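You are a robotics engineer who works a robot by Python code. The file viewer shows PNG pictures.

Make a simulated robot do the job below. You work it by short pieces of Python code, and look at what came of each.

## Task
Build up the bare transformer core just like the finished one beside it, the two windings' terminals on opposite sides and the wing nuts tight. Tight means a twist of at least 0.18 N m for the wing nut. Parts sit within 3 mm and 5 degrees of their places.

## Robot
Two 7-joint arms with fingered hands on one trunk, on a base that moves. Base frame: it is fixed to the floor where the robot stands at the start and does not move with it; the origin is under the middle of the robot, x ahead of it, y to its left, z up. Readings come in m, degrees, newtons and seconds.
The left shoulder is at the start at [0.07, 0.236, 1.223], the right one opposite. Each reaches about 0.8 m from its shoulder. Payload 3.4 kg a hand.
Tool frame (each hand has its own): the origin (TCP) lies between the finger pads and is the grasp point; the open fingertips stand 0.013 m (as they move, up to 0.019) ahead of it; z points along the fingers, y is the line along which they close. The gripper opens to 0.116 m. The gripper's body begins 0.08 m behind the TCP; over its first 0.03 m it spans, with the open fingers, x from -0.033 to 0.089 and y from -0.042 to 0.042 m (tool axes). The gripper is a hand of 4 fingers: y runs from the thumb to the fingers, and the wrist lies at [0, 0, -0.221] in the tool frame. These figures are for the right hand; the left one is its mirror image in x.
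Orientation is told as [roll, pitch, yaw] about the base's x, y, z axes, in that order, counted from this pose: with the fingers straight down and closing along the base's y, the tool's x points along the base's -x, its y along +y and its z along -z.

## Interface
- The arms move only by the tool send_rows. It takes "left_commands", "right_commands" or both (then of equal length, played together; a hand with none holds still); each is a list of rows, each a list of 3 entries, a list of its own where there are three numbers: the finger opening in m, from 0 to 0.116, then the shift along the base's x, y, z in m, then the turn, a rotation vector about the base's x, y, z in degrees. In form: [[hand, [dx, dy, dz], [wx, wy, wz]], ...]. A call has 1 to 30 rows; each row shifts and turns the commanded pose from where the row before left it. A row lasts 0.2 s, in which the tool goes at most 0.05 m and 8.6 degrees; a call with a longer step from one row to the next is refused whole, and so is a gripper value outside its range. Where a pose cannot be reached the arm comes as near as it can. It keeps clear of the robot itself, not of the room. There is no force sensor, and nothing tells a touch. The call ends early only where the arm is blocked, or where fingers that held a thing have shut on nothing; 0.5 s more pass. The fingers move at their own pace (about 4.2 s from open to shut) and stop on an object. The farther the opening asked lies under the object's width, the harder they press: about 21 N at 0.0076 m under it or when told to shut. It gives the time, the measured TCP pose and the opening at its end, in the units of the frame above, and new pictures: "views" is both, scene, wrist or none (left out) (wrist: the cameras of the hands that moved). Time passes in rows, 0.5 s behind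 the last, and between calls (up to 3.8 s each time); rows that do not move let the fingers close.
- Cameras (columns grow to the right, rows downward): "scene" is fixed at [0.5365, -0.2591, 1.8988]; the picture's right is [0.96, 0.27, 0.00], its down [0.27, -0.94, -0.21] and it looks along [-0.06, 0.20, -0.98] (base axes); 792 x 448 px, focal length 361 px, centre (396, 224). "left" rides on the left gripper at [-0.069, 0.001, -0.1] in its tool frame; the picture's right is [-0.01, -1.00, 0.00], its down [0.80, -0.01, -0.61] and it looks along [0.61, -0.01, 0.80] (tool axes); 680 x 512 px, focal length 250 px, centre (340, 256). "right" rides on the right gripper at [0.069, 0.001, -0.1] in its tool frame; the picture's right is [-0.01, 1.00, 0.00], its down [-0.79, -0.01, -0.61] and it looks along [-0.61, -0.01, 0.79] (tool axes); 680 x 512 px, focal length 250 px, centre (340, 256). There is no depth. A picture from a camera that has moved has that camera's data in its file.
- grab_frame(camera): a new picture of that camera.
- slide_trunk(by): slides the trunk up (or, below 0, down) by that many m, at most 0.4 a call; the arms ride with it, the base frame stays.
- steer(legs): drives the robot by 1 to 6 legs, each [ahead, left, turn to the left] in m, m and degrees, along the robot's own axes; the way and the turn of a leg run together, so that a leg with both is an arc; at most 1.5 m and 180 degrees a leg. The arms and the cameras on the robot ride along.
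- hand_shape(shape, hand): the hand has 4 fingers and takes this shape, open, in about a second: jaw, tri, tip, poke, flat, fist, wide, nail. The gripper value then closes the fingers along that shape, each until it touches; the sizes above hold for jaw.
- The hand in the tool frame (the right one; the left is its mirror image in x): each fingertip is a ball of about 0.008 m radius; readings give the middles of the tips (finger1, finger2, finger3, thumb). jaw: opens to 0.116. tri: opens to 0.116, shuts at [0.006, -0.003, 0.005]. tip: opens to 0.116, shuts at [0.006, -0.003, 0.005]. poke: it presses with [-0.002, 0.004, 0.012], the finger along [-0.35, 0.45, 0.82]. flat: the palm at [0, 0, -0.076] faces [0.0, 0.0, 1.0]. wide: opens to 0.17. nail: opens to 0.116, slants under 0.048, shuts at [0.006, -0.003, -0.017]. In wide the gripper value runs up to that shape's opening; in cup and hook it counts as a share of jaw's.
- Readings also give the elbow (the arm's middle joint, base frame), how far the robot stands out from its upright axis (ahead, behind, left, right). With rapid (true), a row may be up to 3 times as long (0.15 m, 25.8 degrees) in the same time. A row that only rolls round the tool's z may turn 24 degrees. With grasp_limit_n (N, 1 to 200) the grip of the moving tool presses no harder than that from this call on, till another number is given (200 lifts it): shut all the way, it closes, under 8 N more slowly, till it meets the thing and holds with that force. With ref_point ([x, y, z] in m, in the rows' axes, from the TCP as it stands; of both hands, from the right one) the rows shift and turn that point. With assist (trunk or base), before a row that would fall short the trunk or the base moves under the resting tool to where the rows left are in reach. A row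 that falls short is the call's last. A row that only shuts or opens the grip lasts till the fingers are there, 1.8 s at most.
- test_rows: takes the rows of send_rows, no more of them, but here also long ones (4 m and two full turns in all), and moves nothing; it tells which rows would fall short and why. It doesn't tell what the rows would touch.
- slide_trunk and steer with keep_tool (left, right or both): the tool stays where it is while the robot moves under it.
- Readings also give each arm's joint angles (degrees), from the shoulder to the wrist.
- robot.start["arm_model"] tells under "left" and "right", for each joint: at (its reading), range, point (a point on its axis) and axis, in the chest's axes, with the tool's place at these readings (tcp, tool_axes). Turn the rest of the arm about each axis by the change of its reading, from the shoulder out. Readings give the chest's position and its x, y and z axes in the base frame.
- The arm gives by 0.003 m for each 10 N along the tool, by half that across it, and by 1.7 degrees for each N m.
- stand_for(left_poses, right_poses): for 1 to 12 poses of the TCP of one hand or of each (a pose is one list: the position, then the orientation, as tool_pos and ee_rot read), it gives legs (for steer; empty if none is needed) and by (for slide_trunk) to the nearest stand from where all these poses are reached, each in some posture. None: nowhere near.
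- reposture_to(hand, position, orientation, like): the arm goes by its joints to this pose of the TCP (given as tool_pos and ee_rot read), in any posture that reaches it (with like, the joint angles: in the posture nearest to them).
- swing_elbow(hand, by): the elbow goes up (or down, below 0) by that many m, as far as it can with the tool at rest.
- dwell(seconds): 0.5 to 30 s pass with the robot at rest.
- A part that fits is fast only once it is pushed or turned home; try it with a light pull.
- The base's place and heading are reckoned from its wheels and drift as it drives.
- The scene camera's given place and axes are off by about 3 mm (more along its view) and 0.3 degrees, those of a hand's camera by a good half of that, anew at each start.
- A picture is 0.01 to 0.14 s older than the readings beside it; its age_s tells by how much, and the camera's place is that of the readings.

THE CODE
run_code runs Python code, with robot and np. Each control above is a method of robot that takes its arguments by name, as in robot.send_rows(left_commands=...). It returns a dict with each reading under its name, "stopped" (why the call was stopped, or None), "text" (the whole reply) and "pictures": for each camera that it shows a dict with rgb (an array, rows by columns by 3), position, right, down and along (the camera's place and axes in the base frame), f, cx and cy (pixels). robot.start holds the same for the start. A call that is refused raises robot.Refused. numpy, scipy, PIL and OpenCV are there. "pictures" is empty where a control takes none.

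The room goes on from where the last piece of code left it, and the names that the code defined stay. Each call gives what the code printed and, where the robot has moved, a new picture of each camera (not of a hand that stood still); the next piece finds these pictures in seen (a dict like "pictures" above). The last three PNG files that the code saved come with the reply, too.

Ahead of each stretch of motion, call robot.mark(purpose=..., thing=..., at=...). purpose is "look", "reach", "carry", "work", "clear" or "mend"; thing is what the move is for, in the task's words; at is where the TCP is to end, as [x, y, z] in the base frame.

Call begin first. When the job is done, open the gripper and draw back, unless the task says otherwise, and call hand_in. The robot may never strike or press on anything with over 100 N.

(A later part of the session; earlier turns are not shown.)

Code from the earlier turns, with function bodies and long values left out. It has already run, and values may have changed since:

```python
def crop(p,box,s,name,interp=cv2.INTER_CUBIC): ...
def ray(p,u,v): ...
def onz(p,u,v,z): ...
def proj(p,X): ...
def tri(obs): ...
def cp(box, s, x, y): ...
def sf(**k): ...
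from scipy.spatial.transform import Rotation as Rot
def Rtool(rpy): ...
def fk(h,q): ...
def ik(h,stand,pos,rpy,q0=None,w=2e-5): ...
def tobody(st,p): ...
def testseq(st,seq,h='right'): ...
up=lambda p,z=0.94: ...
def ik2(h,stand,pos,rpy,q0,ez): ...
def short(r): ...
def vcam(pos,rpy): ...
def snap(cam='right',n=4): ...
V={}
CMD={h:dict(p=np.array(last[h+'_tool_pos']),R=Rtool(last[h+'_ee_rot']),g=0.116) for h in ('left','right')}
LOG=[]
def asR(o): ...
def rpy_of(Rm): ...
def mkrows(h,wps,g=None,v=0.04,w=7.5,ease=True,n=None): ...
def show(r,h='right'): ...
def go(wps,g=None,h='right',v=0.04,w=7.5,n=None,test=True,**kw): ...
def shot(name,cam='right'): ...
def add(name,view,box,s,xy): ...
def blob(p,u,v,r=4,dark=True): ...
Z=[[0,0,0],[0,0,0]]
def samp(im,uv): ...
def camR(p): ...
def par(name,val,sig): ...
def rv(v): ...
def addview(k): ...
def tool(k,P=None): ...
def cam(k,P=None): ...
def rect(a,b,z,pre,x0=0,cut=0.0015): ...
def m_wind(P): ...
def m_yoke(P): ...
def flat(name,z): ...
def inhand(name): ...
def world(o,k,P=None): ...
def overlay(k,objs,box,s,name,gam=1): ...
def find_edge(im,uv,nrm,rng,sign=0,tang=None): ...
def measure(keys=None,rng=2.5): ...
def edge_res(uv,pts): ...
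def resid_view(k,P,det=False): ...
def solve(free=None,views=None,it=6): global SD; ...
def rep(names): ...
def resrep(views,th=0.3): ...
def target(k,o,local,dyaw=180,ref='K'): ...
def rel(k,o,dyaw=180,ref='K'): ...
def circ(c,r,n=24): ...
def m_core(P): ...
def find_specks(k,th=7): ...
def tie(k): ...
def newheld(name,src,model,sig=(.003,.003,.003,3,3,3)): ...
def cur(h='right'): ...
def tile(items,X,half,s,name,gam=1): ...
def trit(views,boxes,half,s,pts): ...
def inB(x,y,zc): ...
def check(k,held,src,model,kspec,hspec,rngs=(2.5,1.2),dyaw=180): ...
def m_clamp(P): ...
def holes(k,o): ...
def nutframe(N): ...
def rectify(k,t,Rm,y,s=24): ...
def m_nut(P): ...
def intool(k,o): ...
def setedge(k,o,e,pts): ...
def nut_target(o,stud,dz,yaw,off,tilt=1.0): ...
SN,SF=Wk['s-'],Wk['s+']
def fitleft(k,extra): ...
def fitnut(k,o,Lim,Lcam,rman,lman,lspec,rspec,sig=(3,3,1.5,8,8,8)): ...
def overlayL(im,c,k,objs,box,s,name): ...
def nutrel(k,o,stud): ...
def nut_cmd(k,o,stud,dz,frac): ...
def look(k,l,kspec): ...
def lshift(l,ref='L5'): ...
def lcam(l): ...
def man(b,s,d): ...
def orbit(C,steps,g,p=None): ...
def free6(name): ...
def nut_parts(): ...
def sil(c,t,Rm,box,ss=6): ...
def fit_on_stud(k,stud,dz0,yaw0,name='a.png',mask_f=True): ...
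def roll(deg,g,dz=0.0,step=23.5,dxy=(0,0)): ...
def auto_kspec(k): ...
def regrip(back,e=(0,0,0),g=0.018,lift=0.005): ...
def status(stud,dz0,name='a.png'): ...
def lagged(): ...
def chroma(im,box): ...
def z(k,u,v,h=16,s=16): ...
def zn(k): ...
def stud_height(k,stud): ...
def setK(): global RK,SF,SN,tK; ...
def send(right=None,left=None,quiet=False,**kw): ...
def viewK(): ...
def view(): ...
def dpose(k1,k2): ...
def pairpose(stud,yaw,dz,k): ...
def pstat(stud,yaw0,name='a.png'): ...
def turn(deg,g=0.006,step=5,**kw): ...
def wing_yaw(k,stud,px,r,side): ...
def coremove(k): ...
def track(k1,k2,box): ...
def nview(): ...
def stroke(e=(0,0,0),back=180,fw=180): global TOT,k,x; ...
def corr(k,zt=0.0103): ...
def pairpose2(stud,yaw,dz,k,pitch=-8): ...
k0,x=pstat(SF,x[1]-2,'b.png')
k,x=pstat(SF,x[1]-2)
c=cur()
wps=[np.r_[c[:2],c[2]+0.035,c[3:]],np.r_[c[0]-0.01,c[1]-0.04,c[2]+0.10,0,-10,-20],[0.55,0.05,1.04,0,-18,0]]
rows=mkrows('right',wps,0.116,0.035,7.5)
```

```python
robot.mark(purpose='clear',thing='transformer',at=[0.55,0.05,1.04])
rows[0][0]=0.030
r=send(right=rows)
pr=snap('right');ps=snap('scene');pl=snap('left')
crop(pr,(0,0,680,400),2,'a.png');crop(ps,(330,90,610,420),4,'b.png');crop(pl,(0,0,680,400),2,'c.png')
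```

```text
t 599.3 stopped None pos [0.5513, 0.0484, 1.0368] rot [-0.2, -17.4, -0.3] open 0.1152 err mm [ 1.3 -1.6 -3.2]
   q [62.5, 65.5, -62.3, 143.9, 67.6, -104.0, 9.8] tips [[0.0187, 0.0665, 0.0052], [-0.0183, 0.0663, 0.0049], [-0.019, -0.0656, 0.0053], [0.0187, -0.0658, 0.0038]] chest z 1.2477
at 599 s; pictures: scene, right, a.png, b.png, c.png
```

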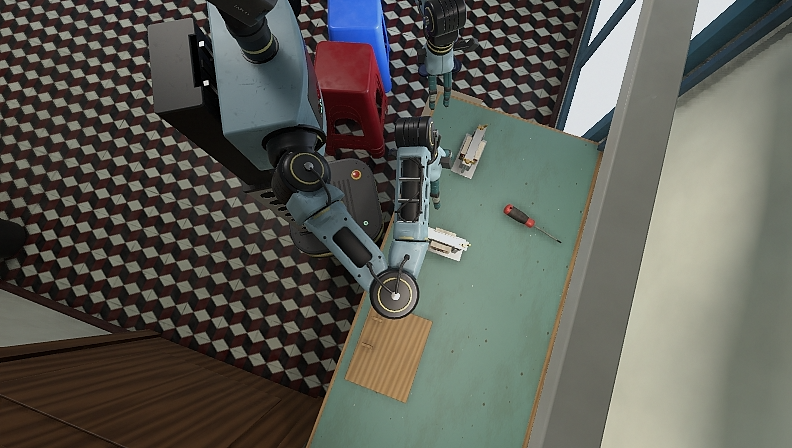

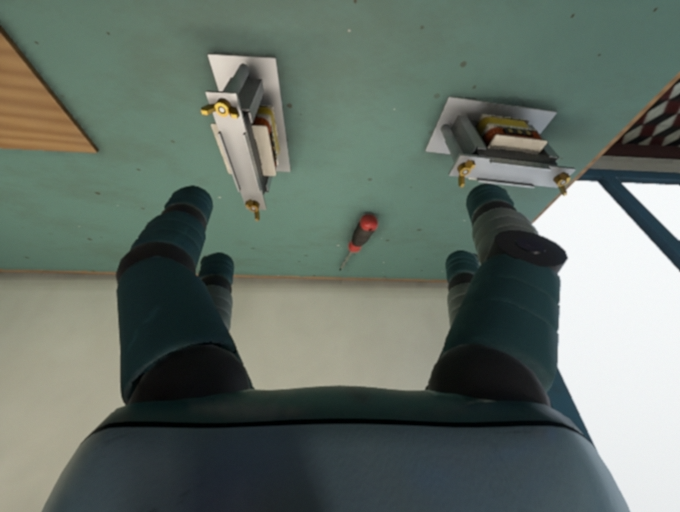

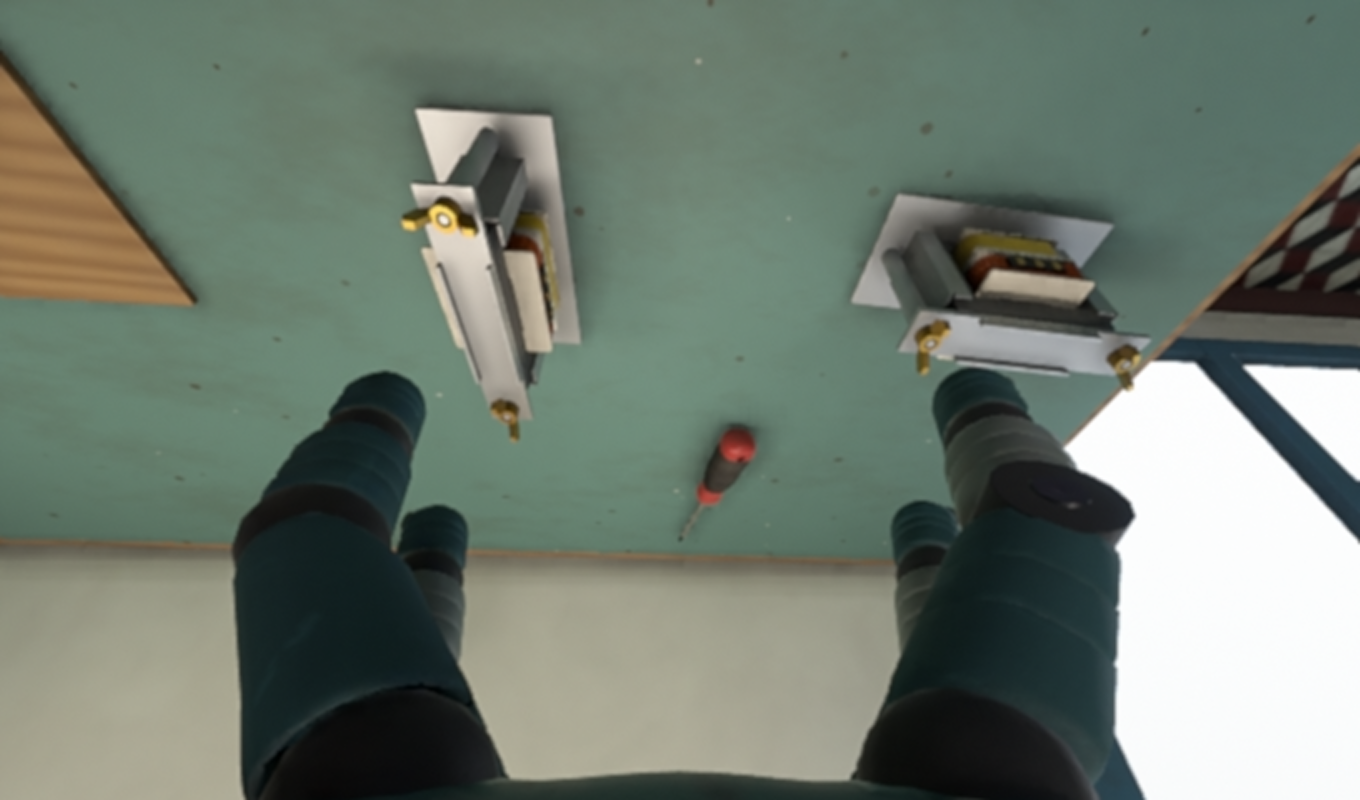

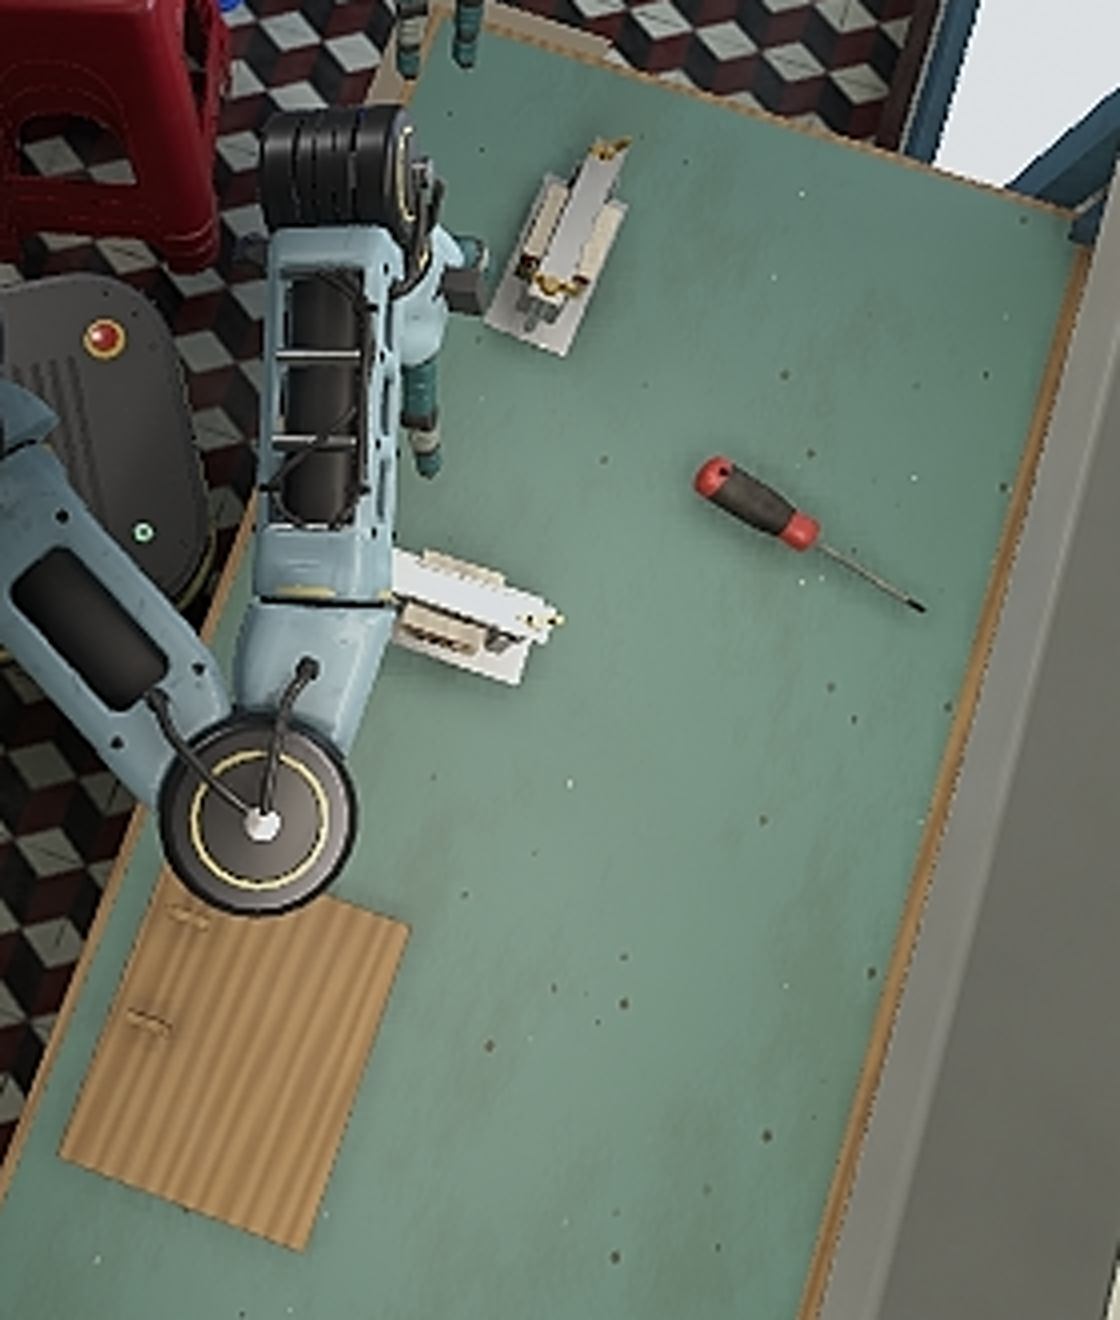

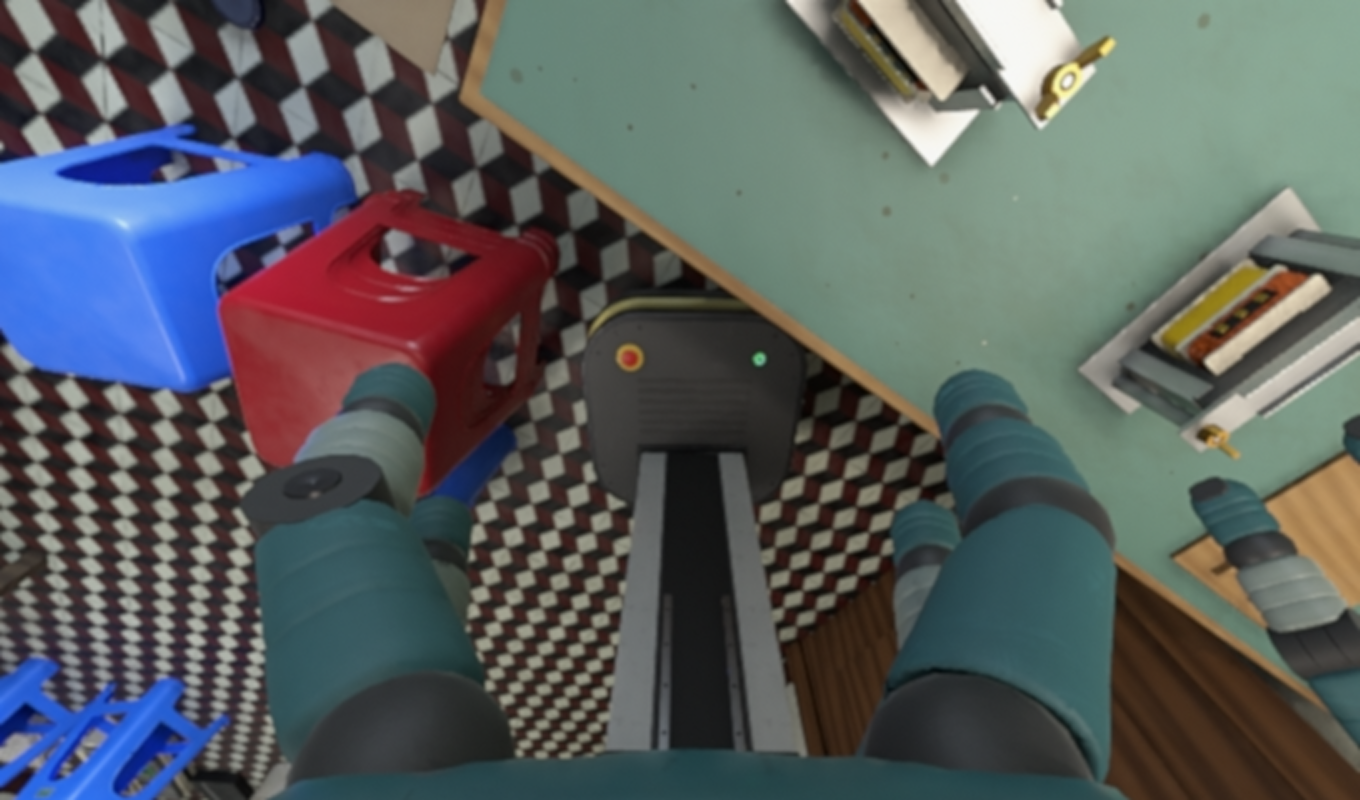

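```python
p0=robot.start['pictures']['scene']['rgb']
a=np.hstack([p0[0:448,290:620],ps['rgb'][0:448,290:620].clip(0,255).astype(np.uint8)])
crop(a,(0,0,660,448),2,'a.png')
a=np.hstack([pr['rgb'][40:230,190:310],pr['rgb'][40:230,415:590]]);crop(a,(0,0,295,190),5,'b.png')
```

```text
at 599 s; pictures: a.png, b.png
```

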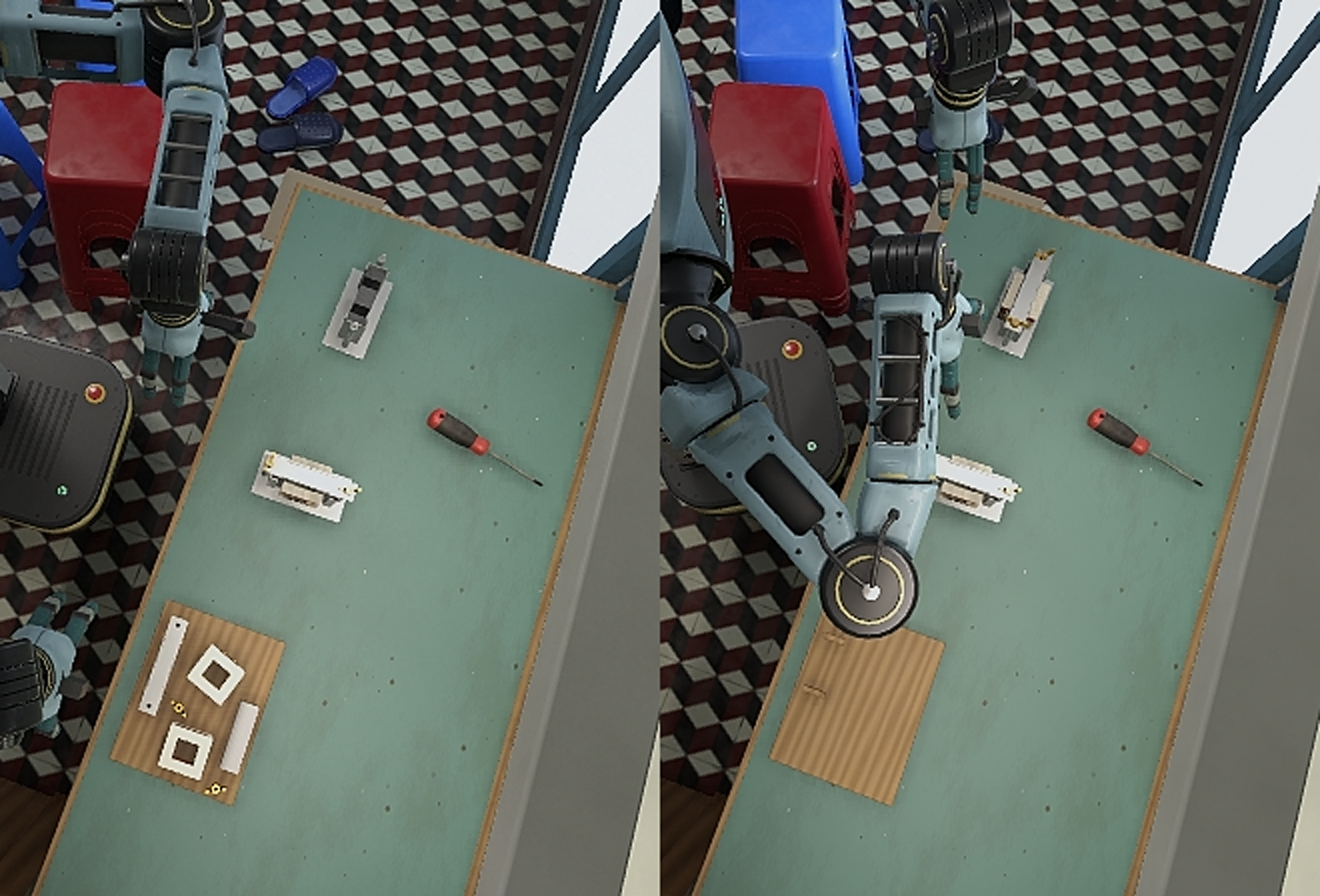

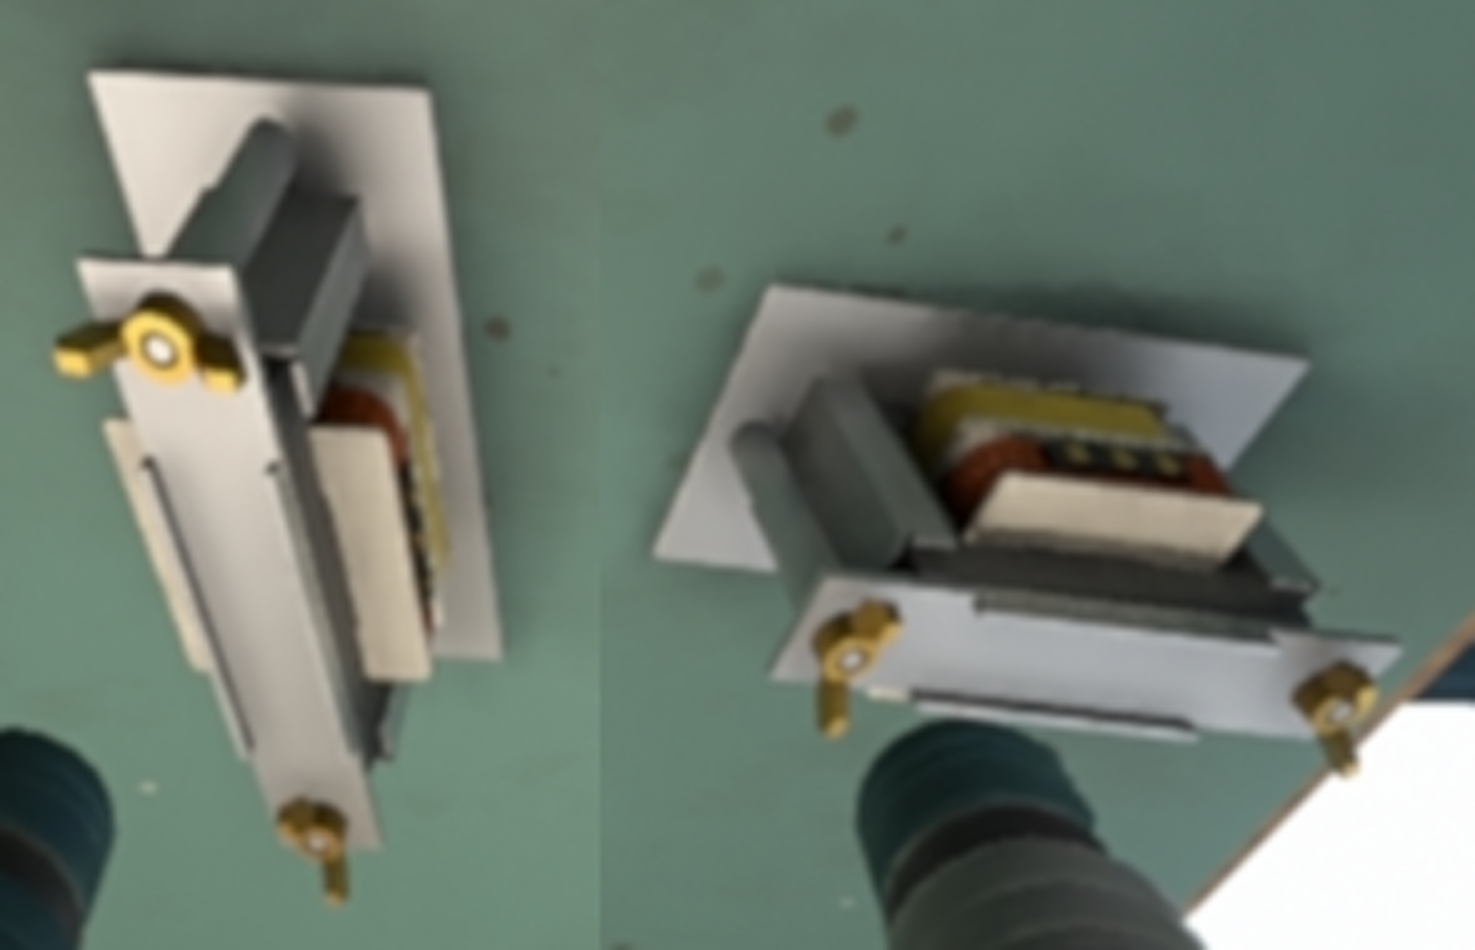

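Request:
hand_in()

```text
Handed in.
```

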